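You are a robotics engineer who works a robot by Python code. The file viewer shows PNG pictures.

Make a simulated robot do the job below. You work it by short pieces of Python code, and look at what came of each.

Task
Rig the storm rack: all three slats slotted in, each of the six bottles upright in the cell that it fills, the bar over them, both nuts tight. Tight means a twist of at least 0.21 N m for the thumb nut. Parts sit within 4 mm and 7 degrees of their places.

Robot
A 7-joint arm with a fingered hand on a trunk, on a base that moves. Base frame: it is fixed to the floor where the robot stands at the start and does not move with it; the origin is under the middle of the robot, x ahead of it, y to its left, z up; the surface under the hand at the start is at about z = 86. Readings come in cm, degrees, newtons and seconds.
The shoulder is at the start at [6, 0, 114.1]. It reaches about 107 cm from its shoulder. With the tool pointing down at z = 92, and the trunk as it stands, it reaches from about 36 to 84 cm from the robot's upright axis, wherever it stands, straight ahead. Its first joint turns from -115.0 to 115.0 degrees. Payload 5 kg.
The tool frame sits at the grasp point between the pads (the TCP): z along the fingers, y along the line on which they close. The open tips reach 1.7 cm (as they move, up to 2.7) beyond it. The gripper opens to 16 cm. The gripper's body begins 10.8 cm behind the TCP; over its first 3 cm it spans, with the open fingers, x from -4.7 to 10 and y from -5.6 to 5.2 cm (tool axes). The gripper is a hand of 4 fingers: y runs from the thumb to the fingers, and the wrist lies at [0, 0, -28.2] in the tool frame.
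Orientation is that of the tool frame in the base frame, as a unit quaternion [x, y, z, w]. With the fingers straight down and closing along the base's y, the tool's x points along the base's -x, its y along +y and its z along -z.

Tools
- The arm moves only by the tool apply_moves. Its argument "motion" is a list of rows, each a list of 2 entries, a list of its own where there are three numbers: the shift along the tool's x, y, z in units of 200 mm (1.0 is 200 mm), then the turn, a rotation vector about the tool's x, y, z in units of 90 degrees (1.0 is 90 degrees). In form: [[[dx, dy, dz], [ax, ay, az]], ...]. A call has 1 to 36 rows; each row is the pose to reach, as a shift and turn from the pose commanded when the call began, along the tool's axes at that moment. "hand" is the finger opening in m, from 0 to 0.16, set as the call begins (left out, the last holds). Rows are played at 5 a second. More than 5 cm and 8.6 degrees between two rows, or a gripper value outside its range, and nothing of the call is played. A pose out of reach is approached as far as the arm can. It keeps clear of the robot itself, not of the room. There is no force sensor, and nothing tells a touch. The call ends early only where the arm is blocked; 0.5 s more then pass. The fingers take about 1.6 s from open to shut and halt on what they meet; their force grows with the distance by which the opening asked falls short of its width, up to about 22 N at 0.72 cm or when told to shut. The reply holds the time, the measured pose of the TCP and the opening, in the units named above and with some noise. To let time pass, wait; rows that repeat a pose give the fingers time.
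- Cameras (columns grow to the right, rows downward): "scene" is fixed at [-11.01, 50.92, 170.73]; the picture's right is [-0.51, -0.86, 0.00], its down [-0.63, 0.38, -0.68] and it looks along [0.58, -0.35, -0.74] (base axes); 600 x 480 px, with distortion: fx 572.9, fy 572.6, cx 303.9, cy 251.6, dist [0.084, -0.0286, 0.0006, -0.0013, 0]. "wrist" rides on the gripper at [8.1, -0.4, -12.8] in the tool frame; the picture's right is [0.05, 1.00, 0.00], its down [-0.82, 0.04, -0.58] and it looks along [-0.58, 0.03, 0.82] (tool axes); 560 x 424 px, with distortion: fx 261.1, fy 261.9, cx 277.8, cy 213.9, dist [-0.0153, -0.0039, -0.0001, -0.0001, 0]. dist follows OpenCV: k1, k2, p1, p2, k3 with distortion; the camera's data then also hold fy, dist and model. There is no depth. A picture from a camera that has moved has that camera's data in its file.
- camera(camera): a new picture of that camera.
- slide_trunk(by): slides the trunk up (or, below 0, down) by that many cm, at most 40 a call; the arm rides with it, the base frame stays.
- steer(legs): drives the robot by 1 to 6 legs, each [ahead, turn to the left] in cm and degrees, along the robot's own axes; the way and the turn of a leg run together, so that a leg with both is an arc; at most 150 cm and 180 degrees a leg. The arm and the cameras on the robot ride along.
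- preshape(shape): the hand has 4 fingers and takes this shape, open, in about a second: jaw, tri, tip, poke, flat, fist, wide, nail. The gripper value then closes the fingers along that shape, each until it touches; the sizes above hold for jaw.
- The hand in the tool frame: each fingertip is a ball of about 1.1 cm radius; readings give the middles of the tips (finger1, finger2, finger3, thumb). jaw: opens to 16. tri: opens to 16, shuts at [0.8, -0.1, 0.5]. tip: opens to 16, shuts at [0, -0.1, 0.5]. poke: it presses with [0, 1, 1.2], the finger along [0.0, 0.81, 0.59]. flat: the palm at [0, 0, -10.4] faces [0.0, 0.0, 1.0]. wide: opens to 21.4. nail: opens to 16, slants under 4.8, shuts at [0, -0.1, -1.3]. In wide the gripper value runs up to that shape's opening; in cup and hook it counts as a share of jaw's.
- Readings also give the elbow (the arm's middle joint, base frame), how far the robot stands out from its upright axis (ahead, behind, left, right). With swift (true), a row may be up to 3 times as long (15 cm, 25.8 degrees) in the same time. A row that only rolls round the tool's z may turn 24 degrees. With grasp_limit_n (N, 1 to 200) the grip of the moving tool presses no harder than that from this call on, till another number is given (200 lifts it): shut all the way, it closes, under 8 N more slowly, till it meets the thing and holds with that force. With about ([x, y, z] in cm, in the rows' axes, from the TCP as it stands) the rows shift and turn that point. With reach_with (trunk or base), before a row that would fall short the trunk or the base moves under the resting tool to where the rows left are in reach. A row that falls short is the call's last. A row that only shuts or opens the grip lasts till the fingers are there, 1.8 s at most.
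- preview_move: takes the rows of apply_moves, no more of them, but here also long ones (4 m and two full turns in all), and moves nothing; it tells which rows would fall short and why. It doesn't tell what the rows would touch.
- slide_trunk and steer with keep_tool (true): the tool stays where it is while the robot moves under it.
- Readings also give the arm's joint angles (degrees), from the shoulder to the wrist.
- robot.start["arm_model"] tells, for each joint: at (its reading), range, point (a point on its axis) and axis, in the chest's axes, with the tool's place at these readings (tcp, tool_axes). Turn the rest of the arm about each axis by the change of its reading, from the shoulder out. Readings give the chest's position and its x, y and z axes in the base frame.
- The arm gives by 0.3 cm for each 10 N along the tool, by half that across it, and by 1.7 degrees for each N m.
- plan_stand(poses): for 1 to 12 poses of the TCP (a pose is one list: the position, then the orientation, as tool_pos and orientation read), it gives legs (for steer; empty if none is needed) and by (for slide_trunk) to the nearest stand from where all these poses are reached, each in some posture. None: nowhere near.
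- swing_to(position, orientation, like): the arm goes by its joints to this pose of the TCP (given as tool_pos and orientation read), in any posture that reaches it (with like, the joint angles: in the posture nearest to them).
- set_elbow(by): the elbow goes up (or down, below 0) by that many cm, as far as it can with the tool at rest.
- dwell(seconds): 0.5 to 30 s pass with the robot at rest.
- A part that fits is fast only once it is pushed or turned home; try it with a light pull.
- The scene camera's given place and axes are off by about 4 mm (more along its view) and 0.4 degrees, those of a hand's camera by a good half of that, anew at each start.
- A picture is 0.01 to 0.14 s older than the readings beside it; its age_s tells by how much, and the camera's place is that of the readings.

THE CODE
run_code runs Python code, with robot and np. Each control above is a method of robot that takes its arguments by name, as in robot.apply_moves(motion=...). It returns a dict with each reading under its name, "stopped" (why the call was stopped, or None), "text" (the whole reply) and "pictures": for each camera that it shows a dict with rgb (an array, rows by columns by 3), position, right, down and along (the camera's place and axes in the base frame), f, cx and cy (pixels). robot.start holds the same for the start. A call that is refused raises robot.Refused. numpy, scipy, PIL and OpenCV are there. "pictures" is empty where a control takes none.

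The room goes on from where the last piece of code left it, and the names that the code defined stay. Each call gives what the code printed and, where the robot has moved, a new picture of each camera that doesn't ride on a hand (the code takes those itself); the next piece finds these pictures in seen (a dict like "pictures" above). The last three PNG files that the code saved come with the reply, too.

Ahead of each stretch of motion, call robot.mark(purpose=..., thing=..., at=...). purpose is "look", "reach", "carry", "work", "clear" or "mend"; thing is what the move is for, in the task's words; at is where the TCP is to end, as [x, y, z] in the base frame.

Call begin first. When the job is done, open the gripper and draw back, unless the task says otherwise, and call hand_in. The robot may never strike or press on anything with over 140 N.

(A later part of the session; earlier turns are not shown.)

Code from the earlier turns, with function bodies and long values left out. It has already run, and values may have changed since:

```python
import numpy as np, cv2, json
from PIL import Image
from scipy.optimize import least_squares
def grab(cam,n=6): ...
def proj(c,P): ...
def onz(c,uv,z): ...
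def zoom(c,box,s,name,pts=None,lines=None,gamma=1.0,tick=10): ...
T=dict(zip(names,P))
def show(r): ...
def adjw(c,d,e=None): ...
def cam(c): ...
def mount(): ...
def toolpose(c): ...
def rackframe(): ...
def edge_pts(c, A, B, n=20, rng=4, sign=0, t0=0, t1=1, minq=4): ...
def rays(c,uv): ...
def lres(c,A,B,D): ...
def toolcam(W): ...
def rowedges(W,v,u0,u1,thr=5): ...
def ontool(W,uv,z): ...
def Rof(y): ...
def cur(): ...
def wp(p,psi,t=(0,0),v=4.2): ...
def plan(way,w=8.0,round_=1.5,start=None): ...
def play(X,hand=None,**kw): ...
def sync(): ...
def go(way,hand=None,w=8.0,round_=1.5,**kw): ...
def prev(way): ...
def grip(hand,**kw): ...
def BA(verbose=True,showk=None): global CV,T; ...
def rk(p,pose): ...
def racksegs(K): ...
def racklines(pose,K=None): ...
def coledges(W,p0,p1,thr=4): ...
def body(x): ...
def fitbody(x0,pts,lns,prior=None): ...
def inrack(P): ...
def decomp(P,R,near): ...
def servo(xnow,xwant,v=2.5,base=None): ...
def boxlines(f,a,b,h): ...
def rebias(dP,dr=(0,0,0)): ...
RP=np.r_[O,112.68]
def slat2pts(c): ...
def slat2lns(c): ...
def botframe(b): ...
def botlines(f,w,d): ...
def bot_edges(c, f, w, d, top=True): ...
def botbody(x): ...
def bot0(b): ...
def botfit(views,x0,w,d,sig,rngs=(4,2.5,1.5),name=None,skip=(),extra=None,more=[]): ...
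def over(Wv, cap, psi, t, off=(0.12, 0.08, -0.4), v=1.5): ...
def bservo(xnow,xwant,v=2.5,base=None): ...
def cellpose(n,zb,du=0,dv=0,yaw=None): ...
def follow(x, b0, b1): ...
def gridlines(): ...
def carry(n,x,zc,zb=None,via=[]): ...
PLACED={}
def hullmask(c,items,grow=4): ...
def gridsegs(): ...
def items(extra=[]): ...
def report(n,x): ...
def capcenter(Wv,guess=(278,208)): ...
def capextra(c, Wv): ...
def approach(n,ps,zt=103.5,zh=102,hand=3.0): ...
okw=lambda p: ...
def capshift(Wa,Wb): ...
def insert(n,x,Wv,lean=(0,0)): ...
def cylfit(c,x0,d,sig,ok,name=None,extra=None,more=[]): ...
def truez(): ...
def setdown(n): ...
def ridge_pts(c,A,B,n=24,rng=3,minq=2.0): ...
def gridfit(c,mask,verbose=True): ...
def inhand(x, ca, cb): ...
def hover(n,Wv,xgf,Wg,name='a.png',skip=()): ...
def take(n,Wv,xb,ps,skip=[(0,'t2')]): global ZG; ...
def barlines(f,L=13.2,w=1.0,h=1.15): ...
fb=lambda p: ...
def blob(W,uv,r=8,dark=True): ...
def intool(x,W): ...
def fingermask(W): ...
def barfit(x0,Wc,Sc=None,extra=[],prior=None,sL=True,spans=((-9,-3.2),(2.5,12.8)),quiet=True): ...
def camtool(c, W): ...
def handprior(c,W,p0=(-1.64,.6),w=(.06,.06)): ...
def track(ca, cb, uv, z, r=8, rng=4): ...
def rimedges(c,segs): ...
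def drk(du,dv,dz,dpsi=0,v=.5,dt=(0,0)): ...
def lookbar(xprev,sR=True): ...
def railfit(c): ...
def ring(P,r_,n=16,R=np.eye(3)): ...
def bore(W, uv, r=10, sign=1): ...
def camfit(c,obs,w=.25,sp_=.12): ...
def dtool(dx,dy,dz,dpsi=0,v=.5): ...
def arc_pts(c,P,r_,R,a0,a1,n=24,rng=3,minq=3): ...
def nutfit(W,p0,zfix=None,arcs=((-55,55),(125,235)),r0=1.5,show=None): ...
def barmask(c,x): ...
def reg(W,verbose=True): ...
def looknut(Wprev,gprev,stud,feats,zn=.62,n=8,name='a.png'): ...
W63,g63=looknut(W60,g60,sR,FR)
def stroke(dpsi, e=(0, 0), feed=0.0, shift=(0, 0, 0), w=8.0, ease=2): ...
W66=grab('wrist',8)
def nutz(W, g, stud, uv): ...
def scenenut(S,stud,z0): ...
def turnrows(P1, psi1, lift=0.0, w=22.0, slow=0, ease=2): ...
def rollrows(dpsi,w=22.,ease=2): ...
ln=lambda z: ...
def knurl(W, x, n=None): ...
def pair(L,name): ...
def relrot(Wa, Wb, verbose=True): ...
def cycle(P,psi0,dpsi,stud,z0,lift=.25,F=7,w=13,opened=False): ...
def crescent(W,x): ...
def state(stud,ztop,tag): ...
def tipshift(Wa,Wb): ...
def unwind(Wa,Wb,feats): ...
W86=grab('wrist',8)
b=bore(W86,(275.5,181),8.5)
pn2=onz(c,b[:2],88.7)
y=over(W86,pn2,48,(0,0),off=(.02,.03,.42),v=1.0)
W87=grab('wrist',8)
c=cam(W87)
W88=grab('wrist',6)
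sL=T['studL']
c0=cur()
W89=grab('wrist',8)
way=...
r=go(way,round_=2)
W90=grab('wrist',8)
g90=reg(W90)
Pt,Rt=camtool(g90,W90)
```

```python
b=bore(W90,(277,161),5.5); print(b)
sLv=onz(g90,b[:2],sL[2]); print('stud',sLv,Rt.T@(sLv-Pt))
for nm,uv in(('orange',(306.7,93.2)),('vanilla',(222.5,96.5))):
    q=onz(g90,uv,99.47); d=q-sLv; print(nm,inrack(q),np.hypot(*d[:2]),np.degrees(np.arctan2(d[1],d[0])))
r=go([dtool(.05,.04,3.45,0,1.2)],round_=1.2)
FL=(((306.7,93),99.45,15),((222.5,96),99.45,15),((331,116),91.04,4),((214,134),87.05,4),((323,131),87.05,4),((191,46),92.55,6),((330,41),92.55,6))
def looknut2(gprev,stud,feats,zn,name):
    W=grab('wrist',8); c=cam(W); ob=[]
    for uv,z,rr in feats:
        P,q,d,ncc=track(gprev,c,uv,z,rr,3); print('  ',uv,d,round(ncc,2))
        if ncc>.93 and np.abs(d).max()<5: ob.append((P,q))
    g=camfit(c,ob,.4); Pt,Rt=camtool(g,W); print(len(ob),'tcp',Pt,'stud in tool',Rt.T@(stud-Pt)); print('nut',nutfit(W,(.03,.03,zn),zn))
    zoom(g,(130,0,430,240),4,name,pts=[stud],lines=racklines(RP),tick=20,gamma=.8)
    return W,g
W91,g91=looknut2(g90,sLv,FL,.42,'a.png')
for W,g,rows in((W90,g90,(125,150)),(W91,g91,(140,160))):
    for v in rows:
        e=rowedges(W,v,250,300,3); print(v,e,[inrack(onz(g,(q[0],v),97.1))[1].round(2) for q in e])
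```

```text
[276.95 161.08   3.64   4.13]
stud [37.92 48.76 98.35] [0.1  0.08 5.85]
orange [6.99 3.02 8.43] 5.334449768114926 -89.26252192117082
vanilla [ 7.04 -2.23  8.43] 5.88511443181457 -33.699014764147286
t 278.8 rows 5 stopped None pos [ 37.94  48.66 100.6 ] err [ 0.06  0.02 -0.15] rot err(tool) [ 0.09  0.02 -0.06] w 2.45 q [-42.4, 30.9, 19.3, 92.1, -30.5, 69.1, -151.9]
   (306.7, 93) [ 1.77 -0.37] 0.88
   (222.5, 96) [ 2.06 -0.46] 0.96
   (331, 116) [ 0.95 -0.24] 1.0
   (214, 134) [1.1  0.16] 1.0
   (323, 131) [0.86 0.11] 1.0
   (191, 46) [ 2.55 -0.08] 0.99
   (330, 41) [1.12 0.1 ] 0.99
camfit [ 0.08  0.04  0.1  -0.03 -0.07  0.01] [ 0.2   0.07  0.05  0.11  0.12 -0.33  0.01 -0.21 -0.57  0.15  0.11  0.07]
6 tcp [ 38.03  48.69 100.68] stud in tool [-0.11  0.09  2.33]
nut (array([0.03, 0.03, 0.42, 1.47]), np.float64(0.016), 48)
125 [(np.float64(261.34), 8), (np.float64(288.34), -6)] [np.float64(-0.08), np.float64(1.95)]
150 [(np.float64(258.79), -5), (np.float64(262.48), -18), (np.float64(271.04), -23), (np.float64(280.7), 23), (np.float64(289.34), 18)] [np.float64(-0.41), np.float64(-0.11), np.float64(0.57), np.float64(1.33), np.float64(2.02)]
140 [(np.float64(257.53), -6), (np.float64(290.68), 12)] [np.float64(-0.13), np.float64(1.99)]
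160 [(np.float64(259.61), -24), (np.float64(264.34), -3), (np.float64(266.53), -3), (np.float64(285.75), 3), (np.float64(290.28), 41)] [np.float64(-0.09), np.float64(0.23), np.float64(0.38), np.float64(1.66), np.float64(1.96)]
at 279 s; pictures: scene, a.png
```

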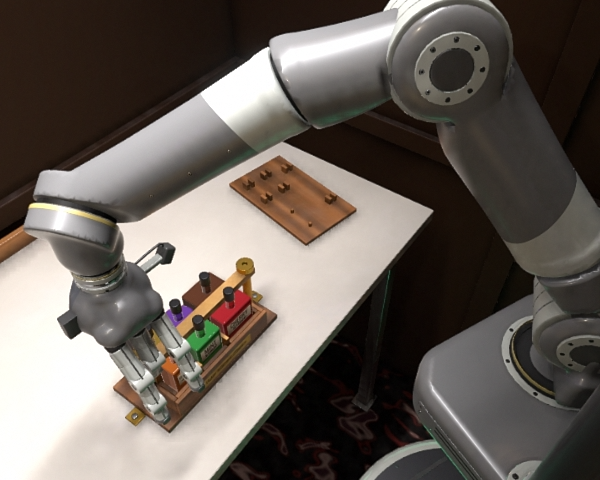

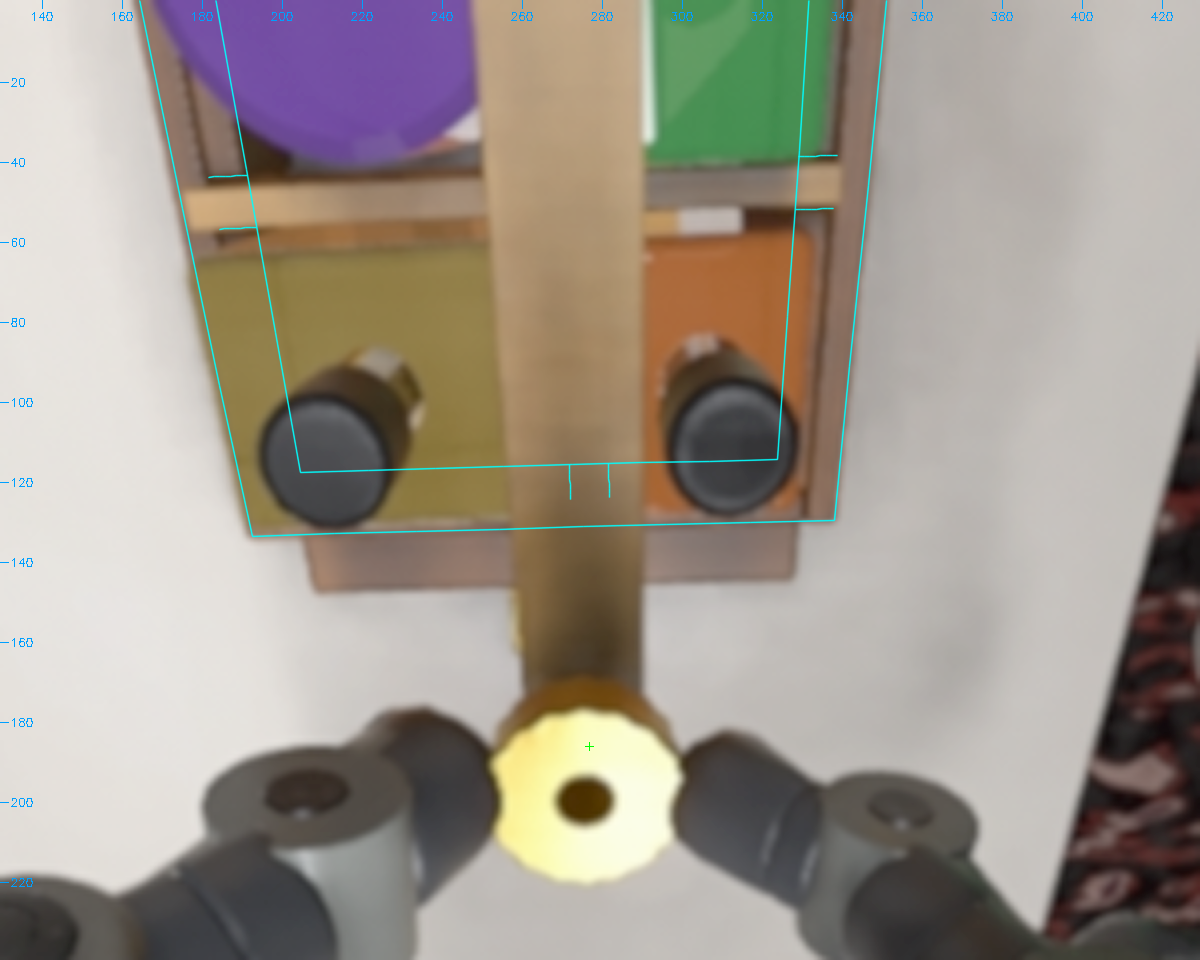

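```python
r=go([dtool(-.1,.05,.2,0,.2),dtool(-.1,.05,1.22,0,.3)],round_=1)
W92,g92=looknut2(g90,sLv,FL,.42,'a.png'); print(r['fingertips'][1::2])
pair((W91,0,W92),'b.png')
```

```text
t 280.3 rows 6 stopped None pos [37.83 48.68 99.55] err [ 0.03 -0.04  0.02] rot err(tool) [ 0.1  -0.05 -0.11] w 2.41 q [-42.5, 31.6, 19.3, 92.7, -30.4, 67.6, -151.0]
   (306.7, 93) [ 1.78 -2.2 ] 0.84
   (222.5, 96) [ 2.67 -2.39] 0.94
   (331, 116) [ 0.97 -1.52] 0.99
   (214, 134) [ 1.18 -0.87] 1.0
   (323, 131) [ 0.8 -1.1] 1.0
   (191, 46) [ 3.47 -1.2 ] 0.98
   (330, 41) [ 0.92 -1.1 ] 0.99
camfit [ 0.06  0.09  0.21 -0.01 -0.06  0.01] [ 0.28  0.04 -0.06  0.16  0.33 -0.35  0.04 -0.06 -0.85  0.1   0.21  0.09]
6 tcp [37.91 48.77 99.76] stud in tool [ 0.01 -0.01  1.41]
nut (array([-0.01, -0.  ,  0.42,  1.47]), np.float64(0.015), 48)
[[-0.01, 2.09, 0.56], [-0.04, -2.51, 0.33]]
at 280 s; pictures: scene, a.png, b.png
```

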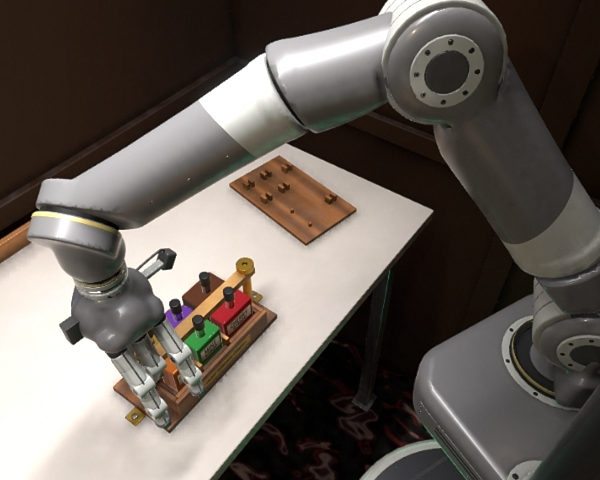

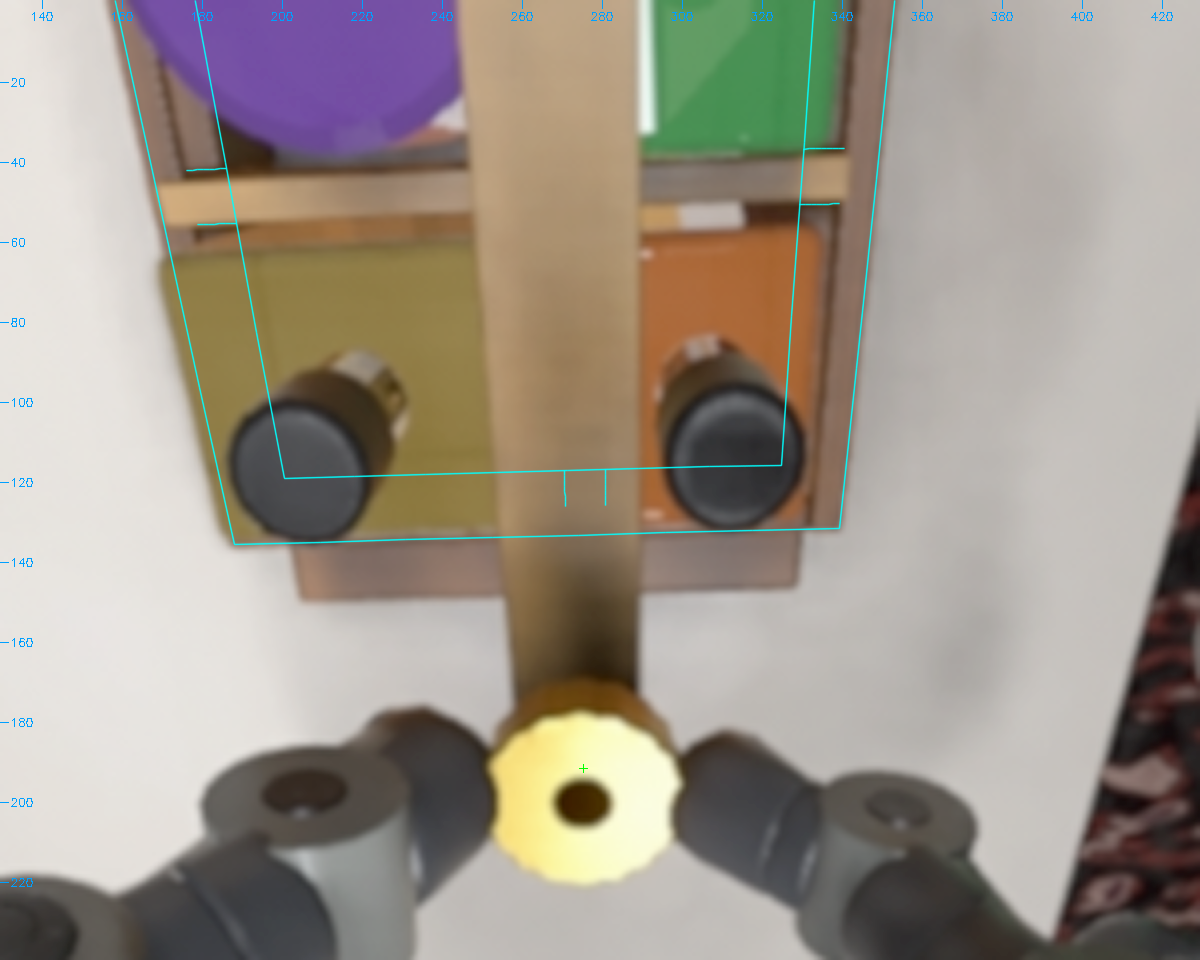

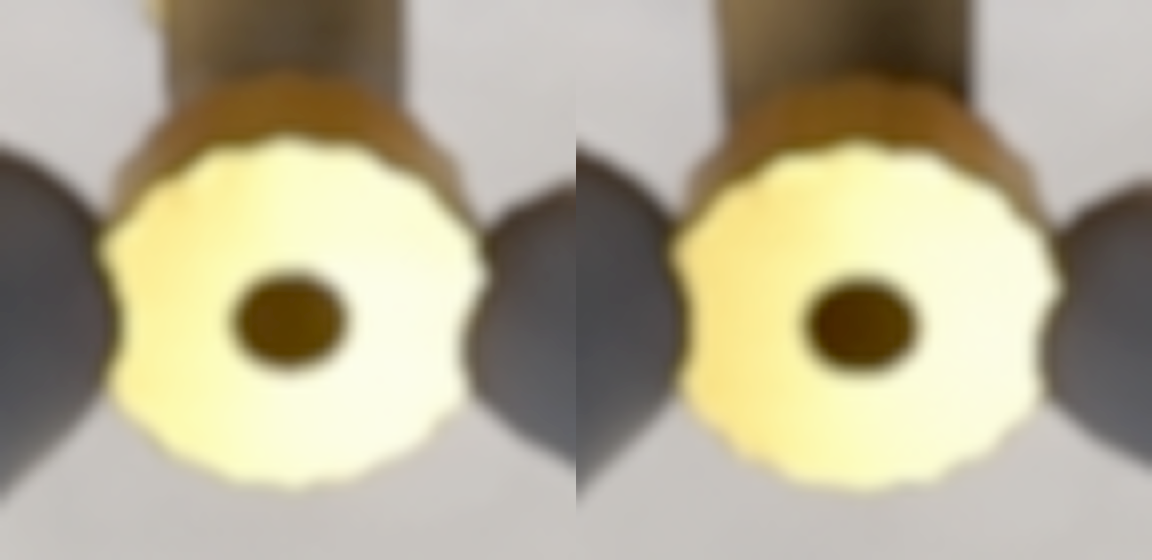

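```python
ims=[]
for W in(W91,W92,W66,W63):
    a=W['rgb'][182:212,260:292].astype(float); a=np.clip((a/255)**.45*255*1.1,0,255).astype(np.uint8); ims.append(cv2.resize(a,None,fx=9,fy=9,interpolation=cv2.INTER_CUBIC))
Image.fromarray(np.hstack(ims)).save('a.png')
for W in(W91,W92): print(W['rgb'][191:208,275].mean(1).round())
print(cur(),[toolpose(W)[0][2].round(2) for W in(W90,W91,W92)])
for W in(W90,W91,W92):
    c=cam(W); E=rimedges(c,{'oF':((2,-6.33,0),(5,-6.33,0),'e'),'oN':((2,6.34,0),(10,6.34,0),'e'),'pF':((11.5,-6.2,-3.99),(13,-6.2,-3.99),'e'),'pN':((11.5,6.2,-3.99),(13,6.2,-3.99),'e')})
    print({k:np.median([inrack(onz(c,q,RP[2]-(3.99 if k[0]=='p' else 0)))[1] for q in uv]).round(3) for k,uv in E.items() if len(uv)})
```

```text
[228. 216. 170. 103.  47.  30.  29.  29.  29.  29.  29.  29.  30.  36.  75. 146. 209.]
[225. 223. 200. 139.  69.  29.  23.  23.  23.  23.  22.  23.  24.  25.  43. 107. 179.]
[ 37.8   48.72  99.53 108.     0.     0.  ] [np.float64(104.16), np.float64(100.6), np.float64(99.55)]
{'oF': np.float64(-6.396), 'oN': np.float64(6.307), 'pF': np.float64(-6.365), 'pN': np.float64(6.28)}
{'oF': np.float64(-6.267), 'oN': np.float64(6.424), 'pF': np.float64(-6.252), 'pN': np.float64(6.395)}
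{'oF': np.float64(-6.231), 'oN': np.float64(6.407), 'pF': np.float64(-6.211), 'pN': np.float64(6.385)}
at 280 s; pictures: a.png
```

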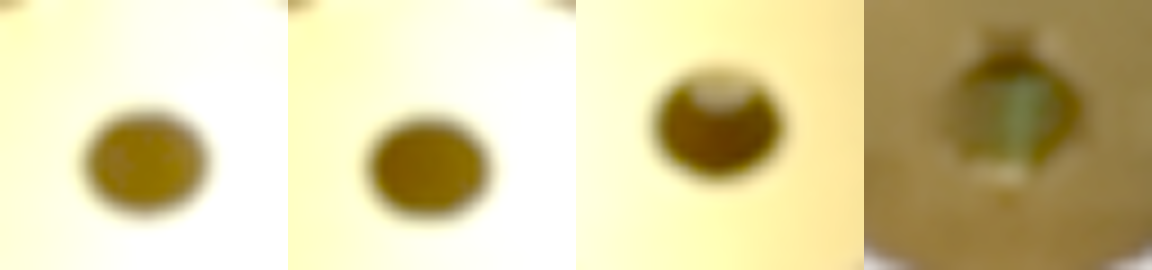

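```python
robot.mark(purpose='work',thing='second thumb nut',at=[float(sL[0]),float(sL[1]),99.45])
r=play(stroke(-68,(0,0),0.,(0,0,.13))); print(r['fingertips'][1::2])
W93=grab('wrist',8); S93=grab('scene',10); g93=reg(W93); Pt,Rt=camtool(g93,W93)
print(Pt,'stud in tool',Rt.T@(sLv-Pt),nutfit(W93,(0,0,.35),.35,show='a.png'))
print([knurl(W,nutfit(W,(0,0,.35),.35)[0],18) for W in(W92,W93)])
zoom(cam(S93),(90,310,200,410),9,'b.png',pts=[sL],tick=10,gamma=.7)
zoom(g93,(60,0,500,330),2,'c.png',lines=racklines(RP),tick=50)
```

```text
t 282.7 rows 10 stopped None pos [37.83 48.76 99.61] err [0.03 0.05 0.21] rot err(tool) [ 0.16 -0.27 -0.06] w 2.44 q [-53.1, 30.5, 5.2, 92.7, -21.6, 66.5, -88.8]
[[-0.01, 2.09, 0.56], [-0.04, -2.51, 0.33]]
grid [ 0.04  0.03 -0.05  0.01 -0.01 -0.02  0.   -0.   -0.02] sN:18 -0.0/0.1 | sL:12 0.0/0.3 | A-:1 0.1/0.0 | A+:2 -0.1/0.0 | B-:2 -0.2/0.0 | B+:5 0.1/0.3
[37.87 48.79 99.56] stud in tool [-0.01 -0.05  1.21] (array([ 0.  , -0.02,  0.35,  1.45]), np.float64(0.022), 48)
[{18: (np.float64(0.017), np.float64(-3.9))}, {18: (np.float64(0.014), np.float64(-4.7))}]
at 283 s; pictures: scene, a.png, b.png, c.png
```

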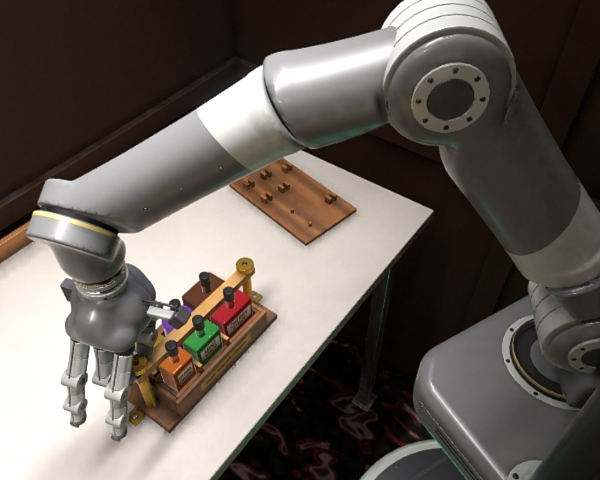

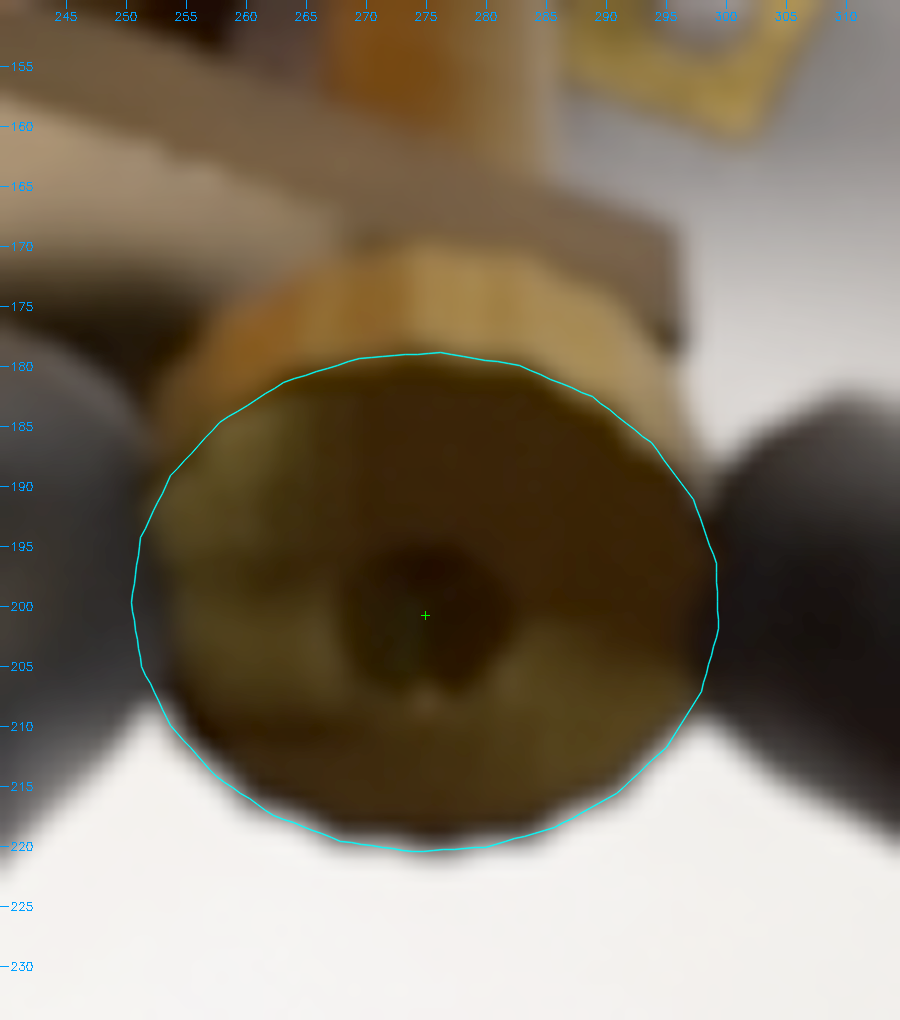

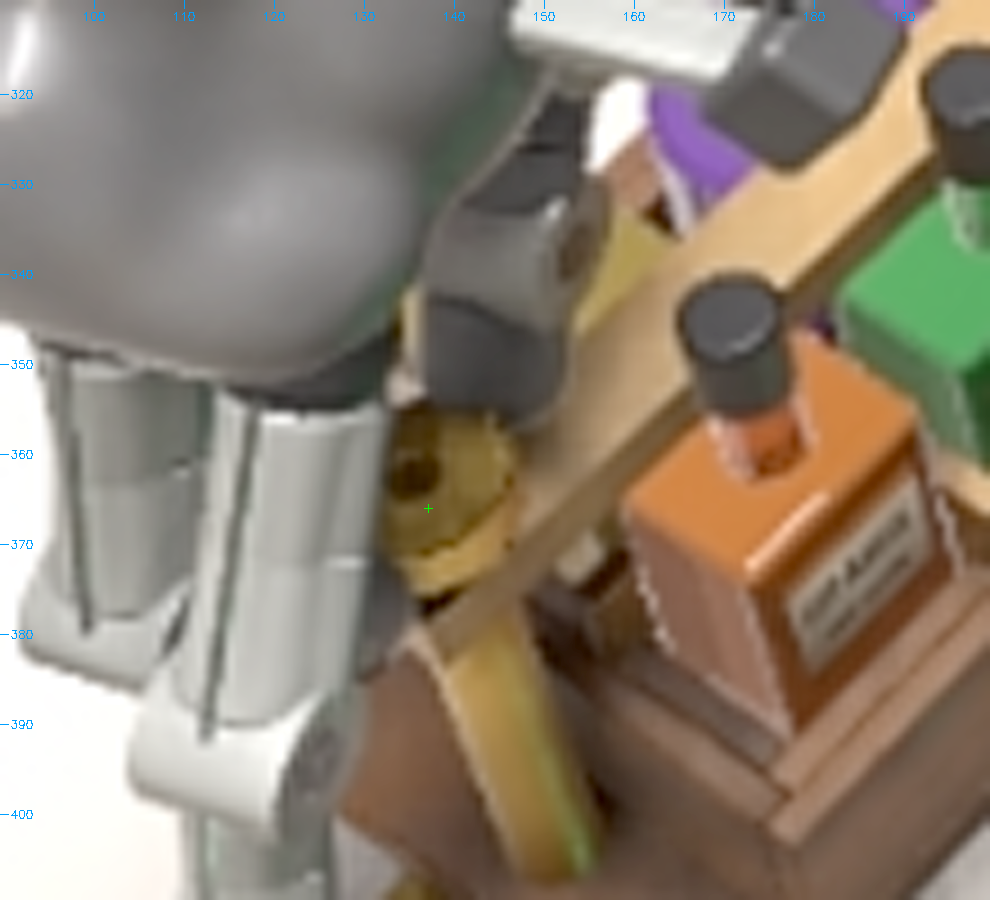

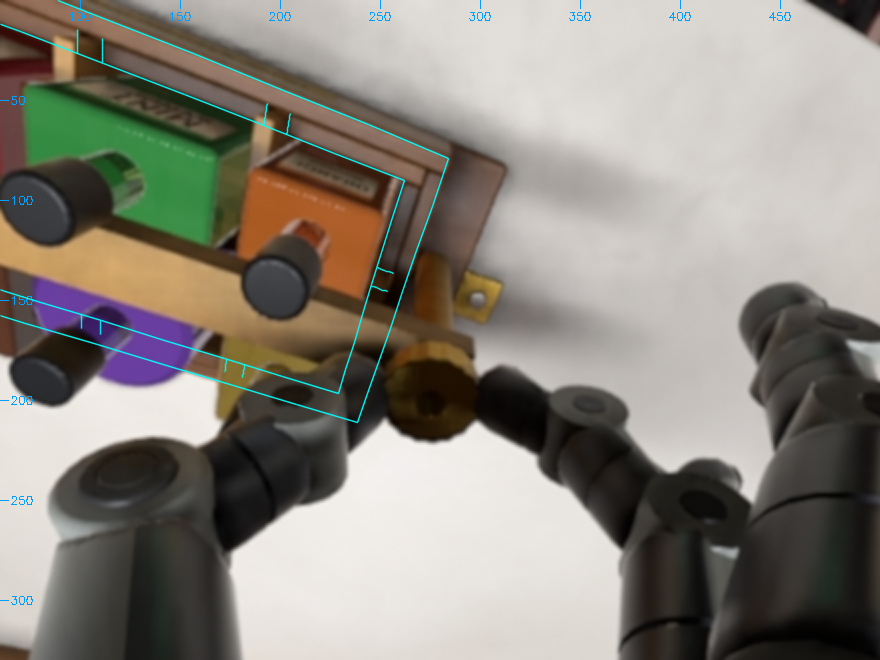

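```python
r=play(rollrows(-143,12)); print(r['fingertips'][1::2],r['elbow'])
W94=grab('wrist',8); g94=reg(W94); Pt,Rt=camtool(g94,W94); x94=nutfit(W94,(0,0,.35),.35)[0]
print(Pt,'stud in tool',Rt.T@(sLv-Pt),x94,knurl(W94,x94,18))
r=grip(4.0)
W95=grab('wrist',8); S95=grab('scene',10); g95=reg(W95); Pt,Rt=camtool(g95,W95); x95=nutfit(W95,(0,0,.25),.25)[0]
print(Pt,'stud in tool',Rt.T@(sLv-Pt),x95,knurl(W95,x95,18),nutz(W95,g95,sLv,proj(toolcam(W95),x95[:3])[0]))
pair((W94,0,W95),'a.png')
zoom(cam(S95),(90,290,260,410),6,'b.png',pts=[sL]+[v[:3] for v in PLACED.values()],tick=10,gamma=.7)
zoom(g95,(0,0,560,424),2,'c.png',lines=racklines(RP),tick=50)
```

```text
t 285.7 rows 14 stopped None pos [37.76 48.69 99.57] err [-0.04 -0.03  0.17] rot err(tool) [ 0.02 -0.16 -0.14] w 2.43 q [-77.1, 33.1, -27.6, 92.6, -1.7, 68.8, 38.2]
[[0.02, 2.23, 0.61], [0.03, -2.43, 0.38]] [13.49, 23.32, 144.47]
grid [ 0.12  0.12 -0.01  0.02 -0.02  0.03  0.    0.    0.  ] sF:14 -0.0/0.2 | sL:16 0.0/0.2
[37.89 48.81 99.56] stud in tool [-0.03  0.04  1.21] [0.01 0.06 0.35 1.5 ] {18: (np.float64(0.019), np.float64(-2.9))}
t 287.2 rows 1 stopped None pos [37.75 48.84 99.42] err [-0.05  0.12  0.02] rot err(tool) [-0.07 -0.11 -0.22] w 3.88 q [-77.2, 33.2, -27.6, 92.6, -1.6, 68.7, 38.4]
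grid [ 0.01  0.01 -0.02  0.01 -0.   -0.02  0.    0.   -0.01] sF:14 -0.0/0.3 | sL:16 -0.0/0.2 | B-:1 -0.3/0.0
[37.76 48.85 99.4 ] stud in tool [-0.05  0.17  1.05] [-0.09  0.18  0.25  1.5 ] {18: (np.float64(0.012), np.float64(-4.2))} (np.float64(99.21065577970026), array([ 0.01, -0.  ]))
at 287 s; pictures: scene, a.png, b.png, c.png
```

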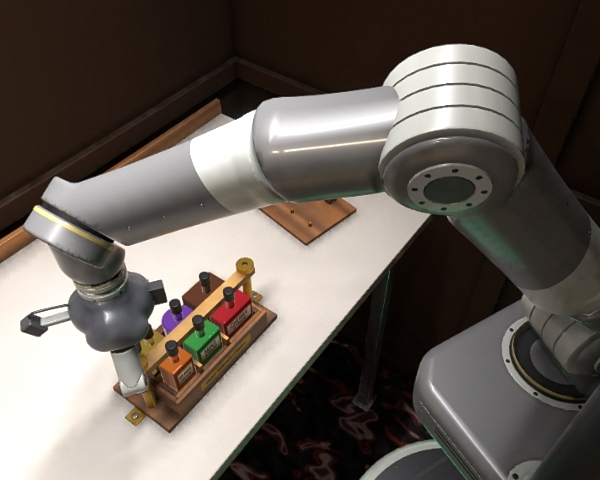

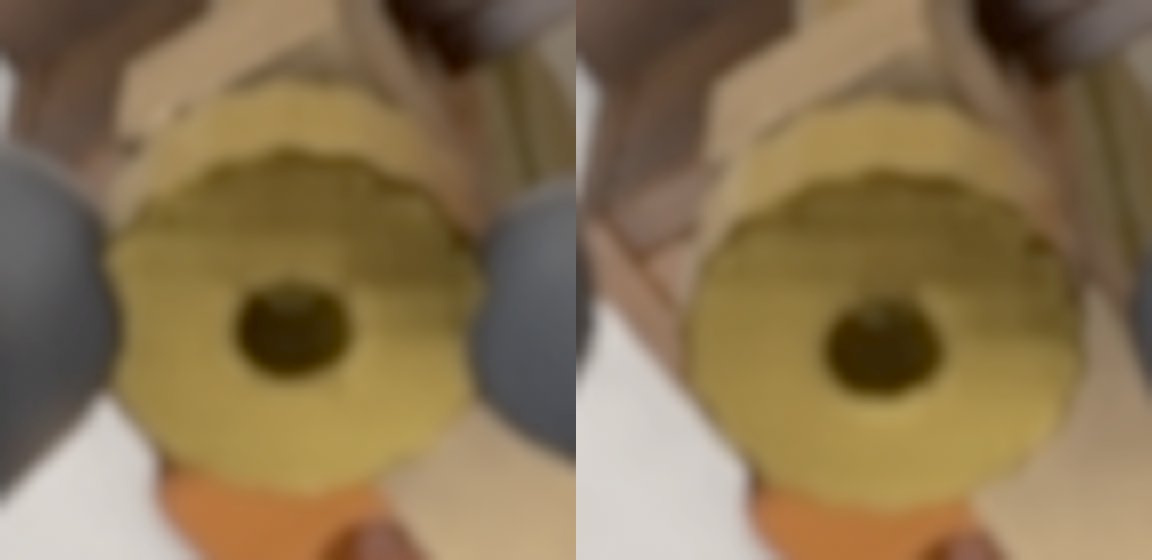

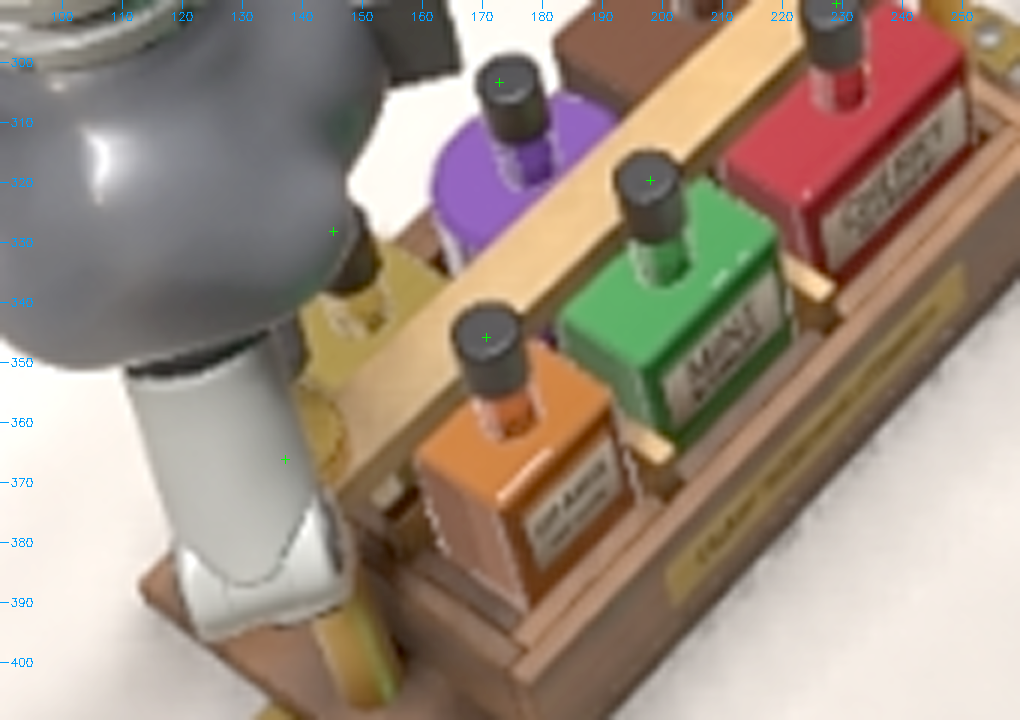

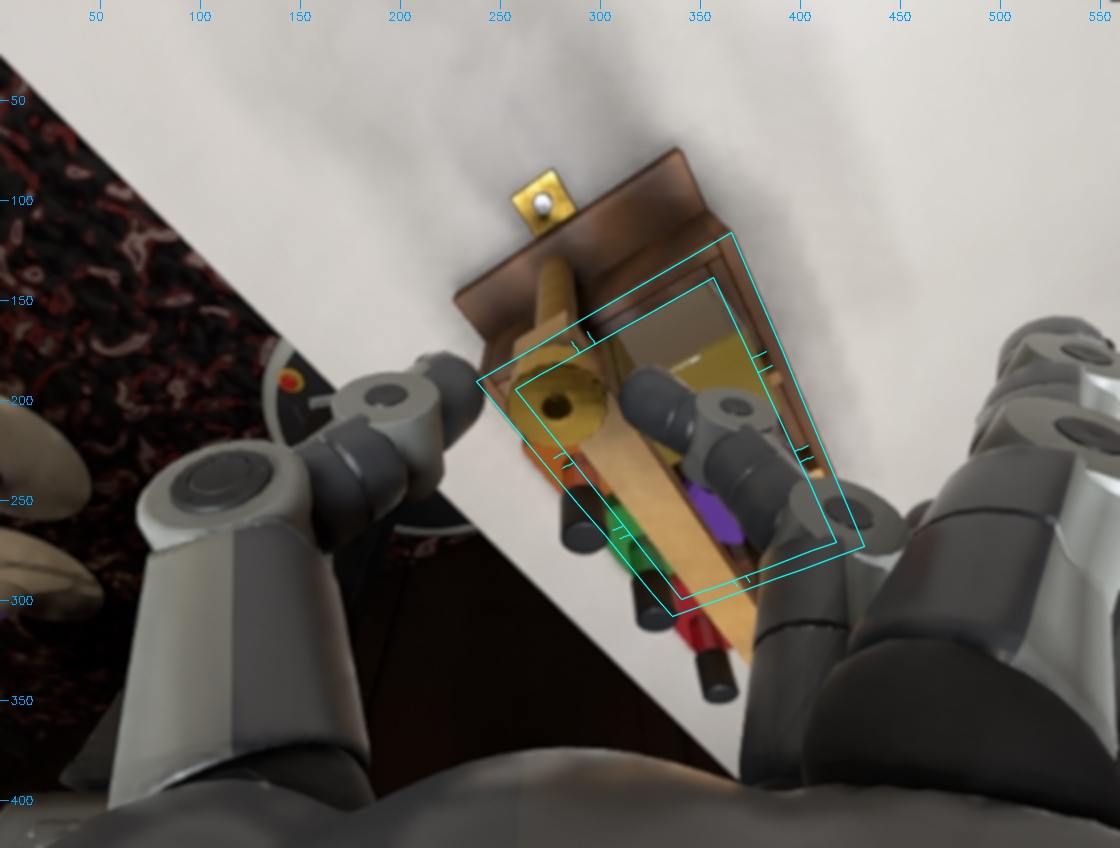

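```python
LOG2=[]
def depth_in_bore(W,x):
    tc=toolcam(W); uv=proj(tc,x[:3])[0]; e=coledges(W,(uv[0],uv[1]-9),(uv[0],uv[1]+11),3)
    dn=[q for q in e if q[1]<0]
    a=max(q[0][1] for q in dn if q[0][1]<uv[1]+4.5)
    return least_squares(lambda d:proj(tc,x[:3]+[-.35,0,d[0]])[0][1]-a,[.4]).x[0].round(3),[(round(q[0][1]-uv[1],1),q[1]) for q in e]
def cycleL(P,z0,opened=False,dpsi=-211,F=7,w=13):
    X=turnrows(P,108,.6,22); X[:,2]=np.maximum(X[:,2],P[2])
    r=play(X if opened else np.r_[[cur()],X],hand=None if opened else 4.0,swift=True)
    Wa=grab('wrist',8); Pt,Rt=toolpose(Wa); zn=Pt[2]-z0; xa=nutfit(Wa,(-.05,.05,zn),zn)[0]; print(' start',Rt.T@(sLv-Pt),xa,depth_in_bore(Wa,xa))
    if np.hypot(xa[0],xa[1]-.05)>.38 or Pt[2]<99.28: raise RuntimeError('off centre')
    r=play(np.r_[[cur()],rollrows(dpsi,w)],hand=0,grasp_limit_n=F)
    Wb=grab('wrist',8); g=reg(Wb,False); Pt,Rt=camtool(g,Wb); zn=Pt[2]-z0+.07; xb=nutfit(Wb,(-.05,.05,zn),zn)[0]
    ka,kb=knurl(Wa,xa,18)[18],knurl(Wb,xb,18)[18]
    print(' end',Pt[2].round(2),Rt.T@(sLv-Pt),xb,'top',nutz(Wb,g,sLv,proj(toolcam(Wb),xb[:3])[0])[0].round(2),depth_in_bore(Wb,xb),'slip mod 20:',round((ka[1]-kb[1])%20,1)); LOG2.append((Wa,xa,Wb,xb))
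    if np.hypot(xb[0],xb[1])>.5: raise RuntimeError('walked off')
print(depth_in_bore(W95,x95))
cycleL(np.array([37.85,48.72,99.6]),99.2,opened=True); pair(LOG2[-1],'a.png')
```

```text
(np.float64(1.266), [(np.float64(-6.2), -8), (np.float64(6.1), 30)])
t 289.8 rows 11 stopped None pos [37.78 48.62 99.45] err [-0.07 -0.1  -0.15] rot err(tool) [ 0.28  0.11 -0.23] w 3.9 q [-43.4, 31.6, 18.3, 92.7, -30.0, 67.4, -151.3]
 start [-0.1  -0.17  1.1 ] [ 0.09 -0.07  0.25  1.46] (np.float64(1.286), [(np.float64(-6.2), -53), (np.float64(6.0), 61)])
t 294.7 rows 19 stopped None pos [37.81 48.72 99.53] err [-0.04 -0.   -0.07] rot err(tool) [-0.38 -0.02  0.2 ] w 2.46 q [-77.3, 33.0, -27.7, 92.9, -1.7, 68.3, 38.8]
 end 99.52 [0.01 0.04 1.17] [-0.04  0.01  0.39  1.51] top 99.2 (np.float64(0.804), [(np.float64(-2.2), -12), (np.float64(6.0), 28)]) slip mod 20: 4.1
at 295 s; pictures: scene, a.png
```

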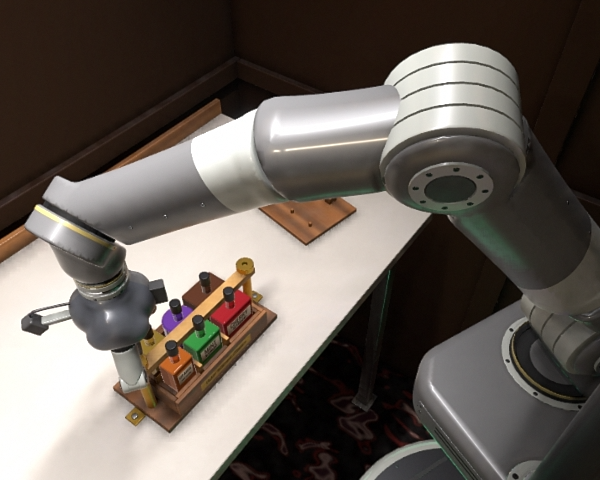

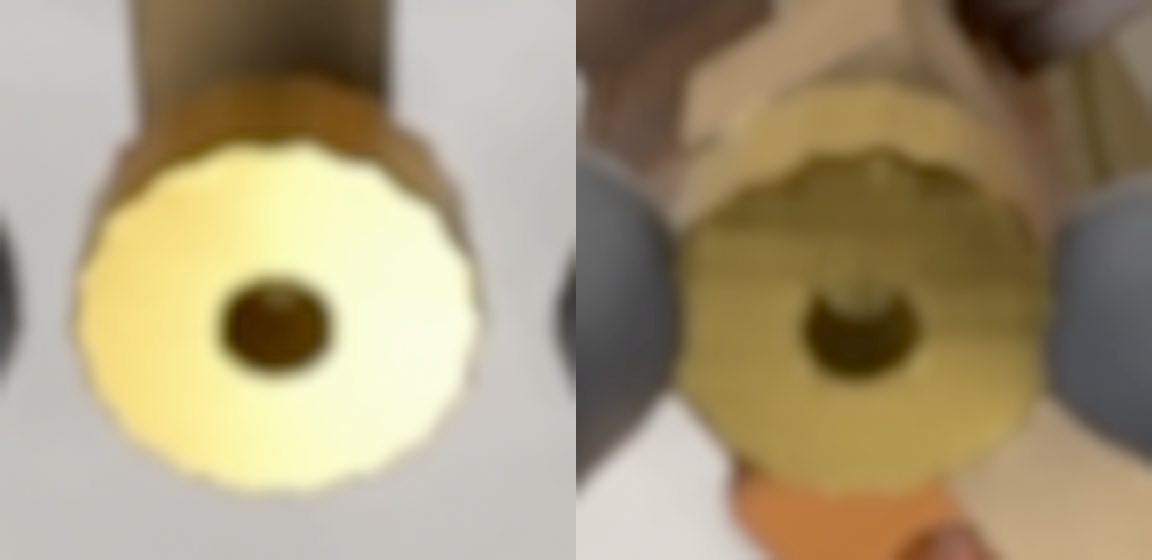

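```python
z0=99.13
for i in range(4):
    cycleL(np.array([37.93,48.66,max(99.47,99.58-.04*i)]),z0); d=depth_in_bore(*LOG2[-1][2:])[0]; z0-=.073
    if d<.5: break
pair(LOG2[-1],'a.png')
```

```text
t 298.4 rows 12 stopped None pos [38.02 48.98 99.49] err [ 0.09  0.32 -0.09] rot err(tool) [ 0.15  0.23 -0.38] w 4.06 q [-44.1, 31.7, 17.4, 92.2, -29.6, 67.9, -152.0]
 start [0.16 0.17 1.14] [0.17 0.12 0.36 1.45] (np.float64(0.767), [(np.float64(-6.3), -33), (np.float64(-1.7), -32), (np.float64(6.1), 59)])
t 303.4 rows 19 stopped None pos [37.86 48.7  99.59] err [-0.07  0.04  0.01] rot err(tool) [ 0.01 -0.19  0.61] w 2.6 q [-77.3, 33.4, -28.1, 92.5, -1.4, 68.9, 38.5]
 end 99.58 [-0.02 -0.01  1.22] [-0.01 -0.    0.52  1.49] top 99.04 (np.float64(0.684), [(np.float64(-1.1), -15), (np.float64(6.2), 23)]) slip mod 20: 2.4
t 307.1 rows 12 stopped None pos [37.95 48.69 99.71] err [0.02 0.03 0.17] rot err(tool) [ 0.03 -0.06 -0.37] w 4.04 q [-44.5, 31.3, 16.5, 92.7, -28.6, 67.4, -152.6]
 start [-0.08  0.01  1.36] [-0.19  0.02  0.65  1.48] (np.float64(0.717), [(np.float64(-6.3), -29), (np.float64(-1.4), -33), (np.float64(5.9), 63)])
t 312.0 rows 19 stopped None pos [37.96 48.9  99.49] err [ 0.03  0.24 -0.05] rot err(tool) [-0.21  0.01  0.06] w 2.49 q [-77.4, 33.3, -28.0, 92.5, -1.6, 68.8, 38.4]
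 end 99.49 [-0.09 -0.04  1.14] [-0.1  -0.05  0.5   1.5 ] top 99.0 (np.float64(0.639), [(np.float64(-7.0), 5), (np.float64(-0.8), -20), (np.float64(6.3), 27)]) slip mod 20: 3.7
t 315.9 rows 12 stopped None pos [37.95 48.76 99.63] err [0.02 0.1  0.13] rot err(tool) [ 0.26  0.14 -0.14] w 4.07 q [-44.2, 31.5, 17.2, 92.4, -29.4, 67.6, -151.8]
 start [-0.01  0.03  1.28] [-0.03  0.09  0.64  1.47] (np.float64(0.624), [(np.float64(-5.8), -14), (np.float64(-0.5), -47), (np.float64(5.9), 62)])
t 321.0 rows 19 stopped None pos [37.83 48.68 99.45] err [-0.1   0.02 -0.05] rot err(tool) [-0.14 -0.16 -0.13] w 2.59 q [-77.5, 33.3, -28.2, 92.6, -1.4, 68.9, 38.1]
 end 99.44 [0.01 0.   1.09] [-0.01  0.02  0.53  1.5 ] top 98.94 (np.float64(0.576), [(np.float64(-6.0), 5), (np.float64(-0.2), -20), (np.float64(5.9), 26)]) slip mod 20: 2.8
t 324.6 rows 12 stopped None pos [37.92 48.56 99.38] err [-0.01 -0.1  -0.09] rot err(tool) [ 0.11  0.03 -0.43] w 3.94 q [-44.4, 31.4, 16.6, 92.8, -28.7, 67.2, -152.5]
 start [-0.19 -0.06  1.03] [-0.08  0.04  0.47  1.46] (np.float64(0.559), [(np.float64(-7.6), -3), (np.float64(-0.1), -55), (np.float64(6.0), 64)])
t 329.7 rows 19 stopped None pos [37.82 48.64 99.33] err [-0.11 -0.02 -0.14] rot err(tool) [ 0.05 -0.07  0.13] w 2.37 q [-77.6, 33.4, -28.4, 92.6, -1.1, 68.9, 37.9]
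 end 99.31 [ 0.01 -0.01  0.96] [0.01 0.04 0.47 1.49] top 98.84 (np.float64(0.485), [(np.float64(-4.9), 7), (np.float64(0.6), -24), (np.float64(6.0), 24)]) slip mod 20: 0.3
at 330 s; pictures: scene, a.png
```

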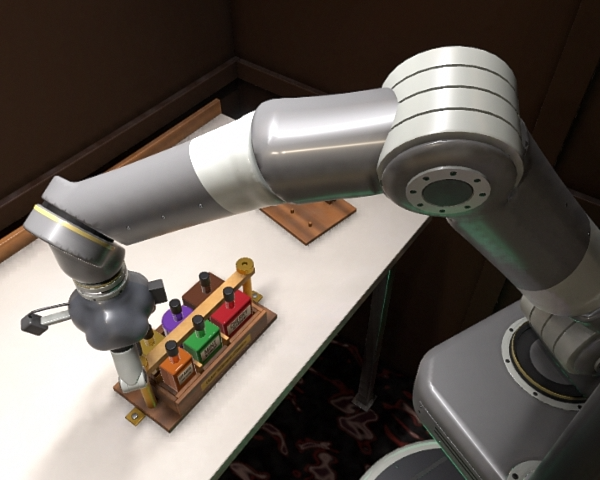

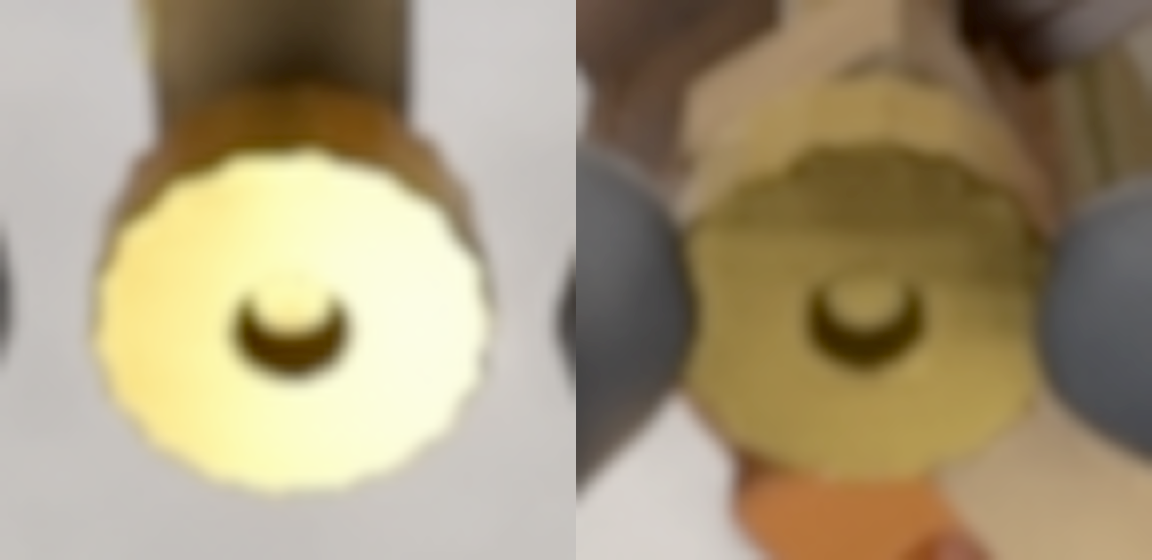

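```python
cycleL(np.array([37.94,48.68,99.48]),98.83); pair(LOG2[-1],'a.png')
```

```text
t 333.4 rows 12 stopped None pos [37.86 48.83 99.41] err [-0.08  0.15 -0.07] rot err(tool) [ 0.34  0.09 -0.19] w 3.81 q [-44.3, 31.5, 17.0, 92.7, -29.3, 67.3, -151.8]
 start [ 0.08 -0.03  1.06] [0.02 0.05 0.58 1.46] (np.float64(0.485), [(np.float64(0.7), -54), (np.float64(6.0), 60)])
t 338.4 rows 19 stopped None pos [37.69 48.65 99.3 ] err [-0.25 -0.03 -0.18] rot err(tool) [ 0.05 -0.25 -0.22] w 2.26 q [-78.8, 33.9, -30.1, 92.6, 0.1, 69.1, 36.5]
 end 99.31 [0.01 0.02 0.96] [0.04 0.02 0.55 1.48] top 98.71 (np.float64(0.387), [(np.float64(-3.9), 5), (np.float64(1.5), -24), (np.float64(6.3), 26)]) slip mod 20: 5.0
at 338 s; pictures: scene, a.png
```

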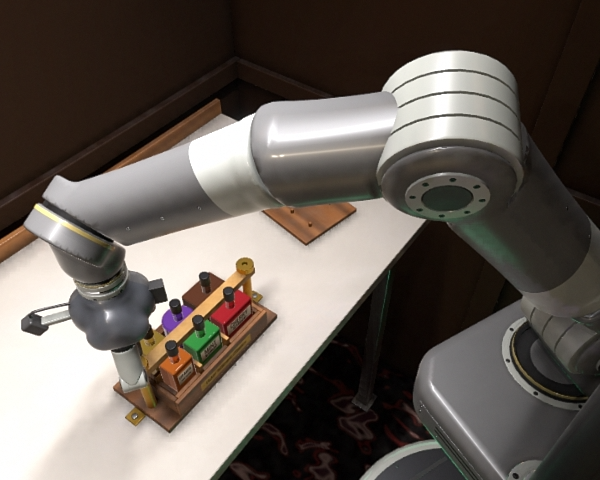

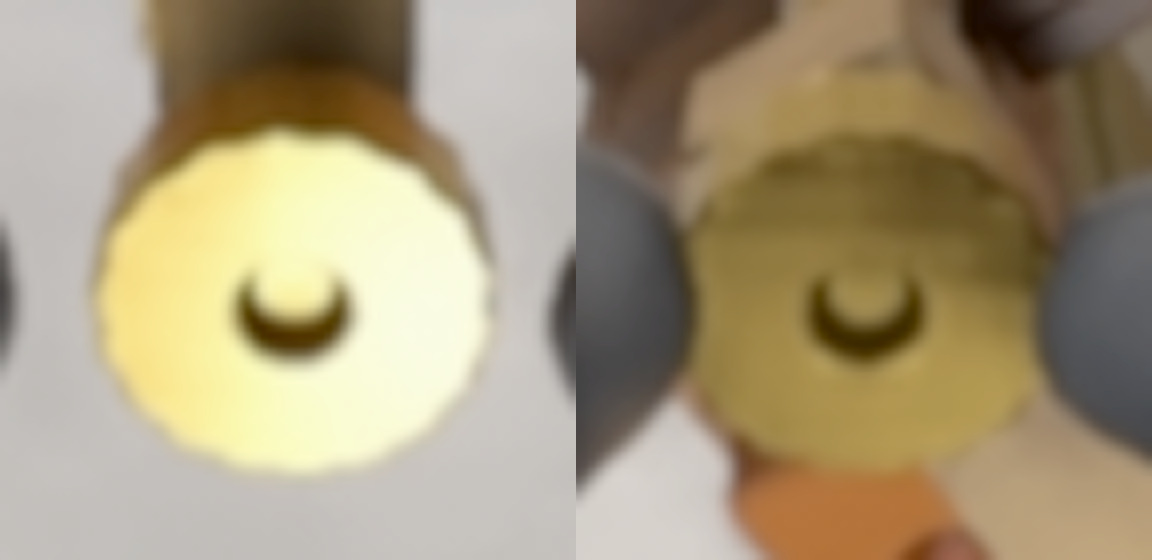

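```python
c0=cur(); y=wp((37.93,48.70,98.7),-38,(0,0),.4); ym=wp((37.93,48.70,99.45),-88,(0,0),.4)
r=play(np.r_[[c0],plan([ym,y],w=15,round_=1)],hand=3.8,swift=True)
W96=state(sLv,98.72,'open')
S96=grab('scene',10); zoom(cam(S96),(90,320,200,410),9,'b.png',pts=[sL],tick=10,gamma=.7); zoom(W96,(150,110,400,290),4,'a.png',tick=20,gamma=.7)
```

```text
t 340.9 rows 7 stopped None pos [37.95 48.9  98.68] err [ 0.02  0.2  -0.02] rot err(tool) [-0.03 -0.28 -0.33] w 3.82 q [-66.8, 31.9, -13.4, 92.7, -9.8, 66.0, -19.5]
open nut [-0.07 -0.09 -0.04  1.46] knurl (np.float64(0.01), np.float64(-6.5)) visual rot err [-0.03 -0.28 -0.33] stud [-0.06 -0.14  0.32]
at 341 s; pictures: scene, b.png, a.png
```

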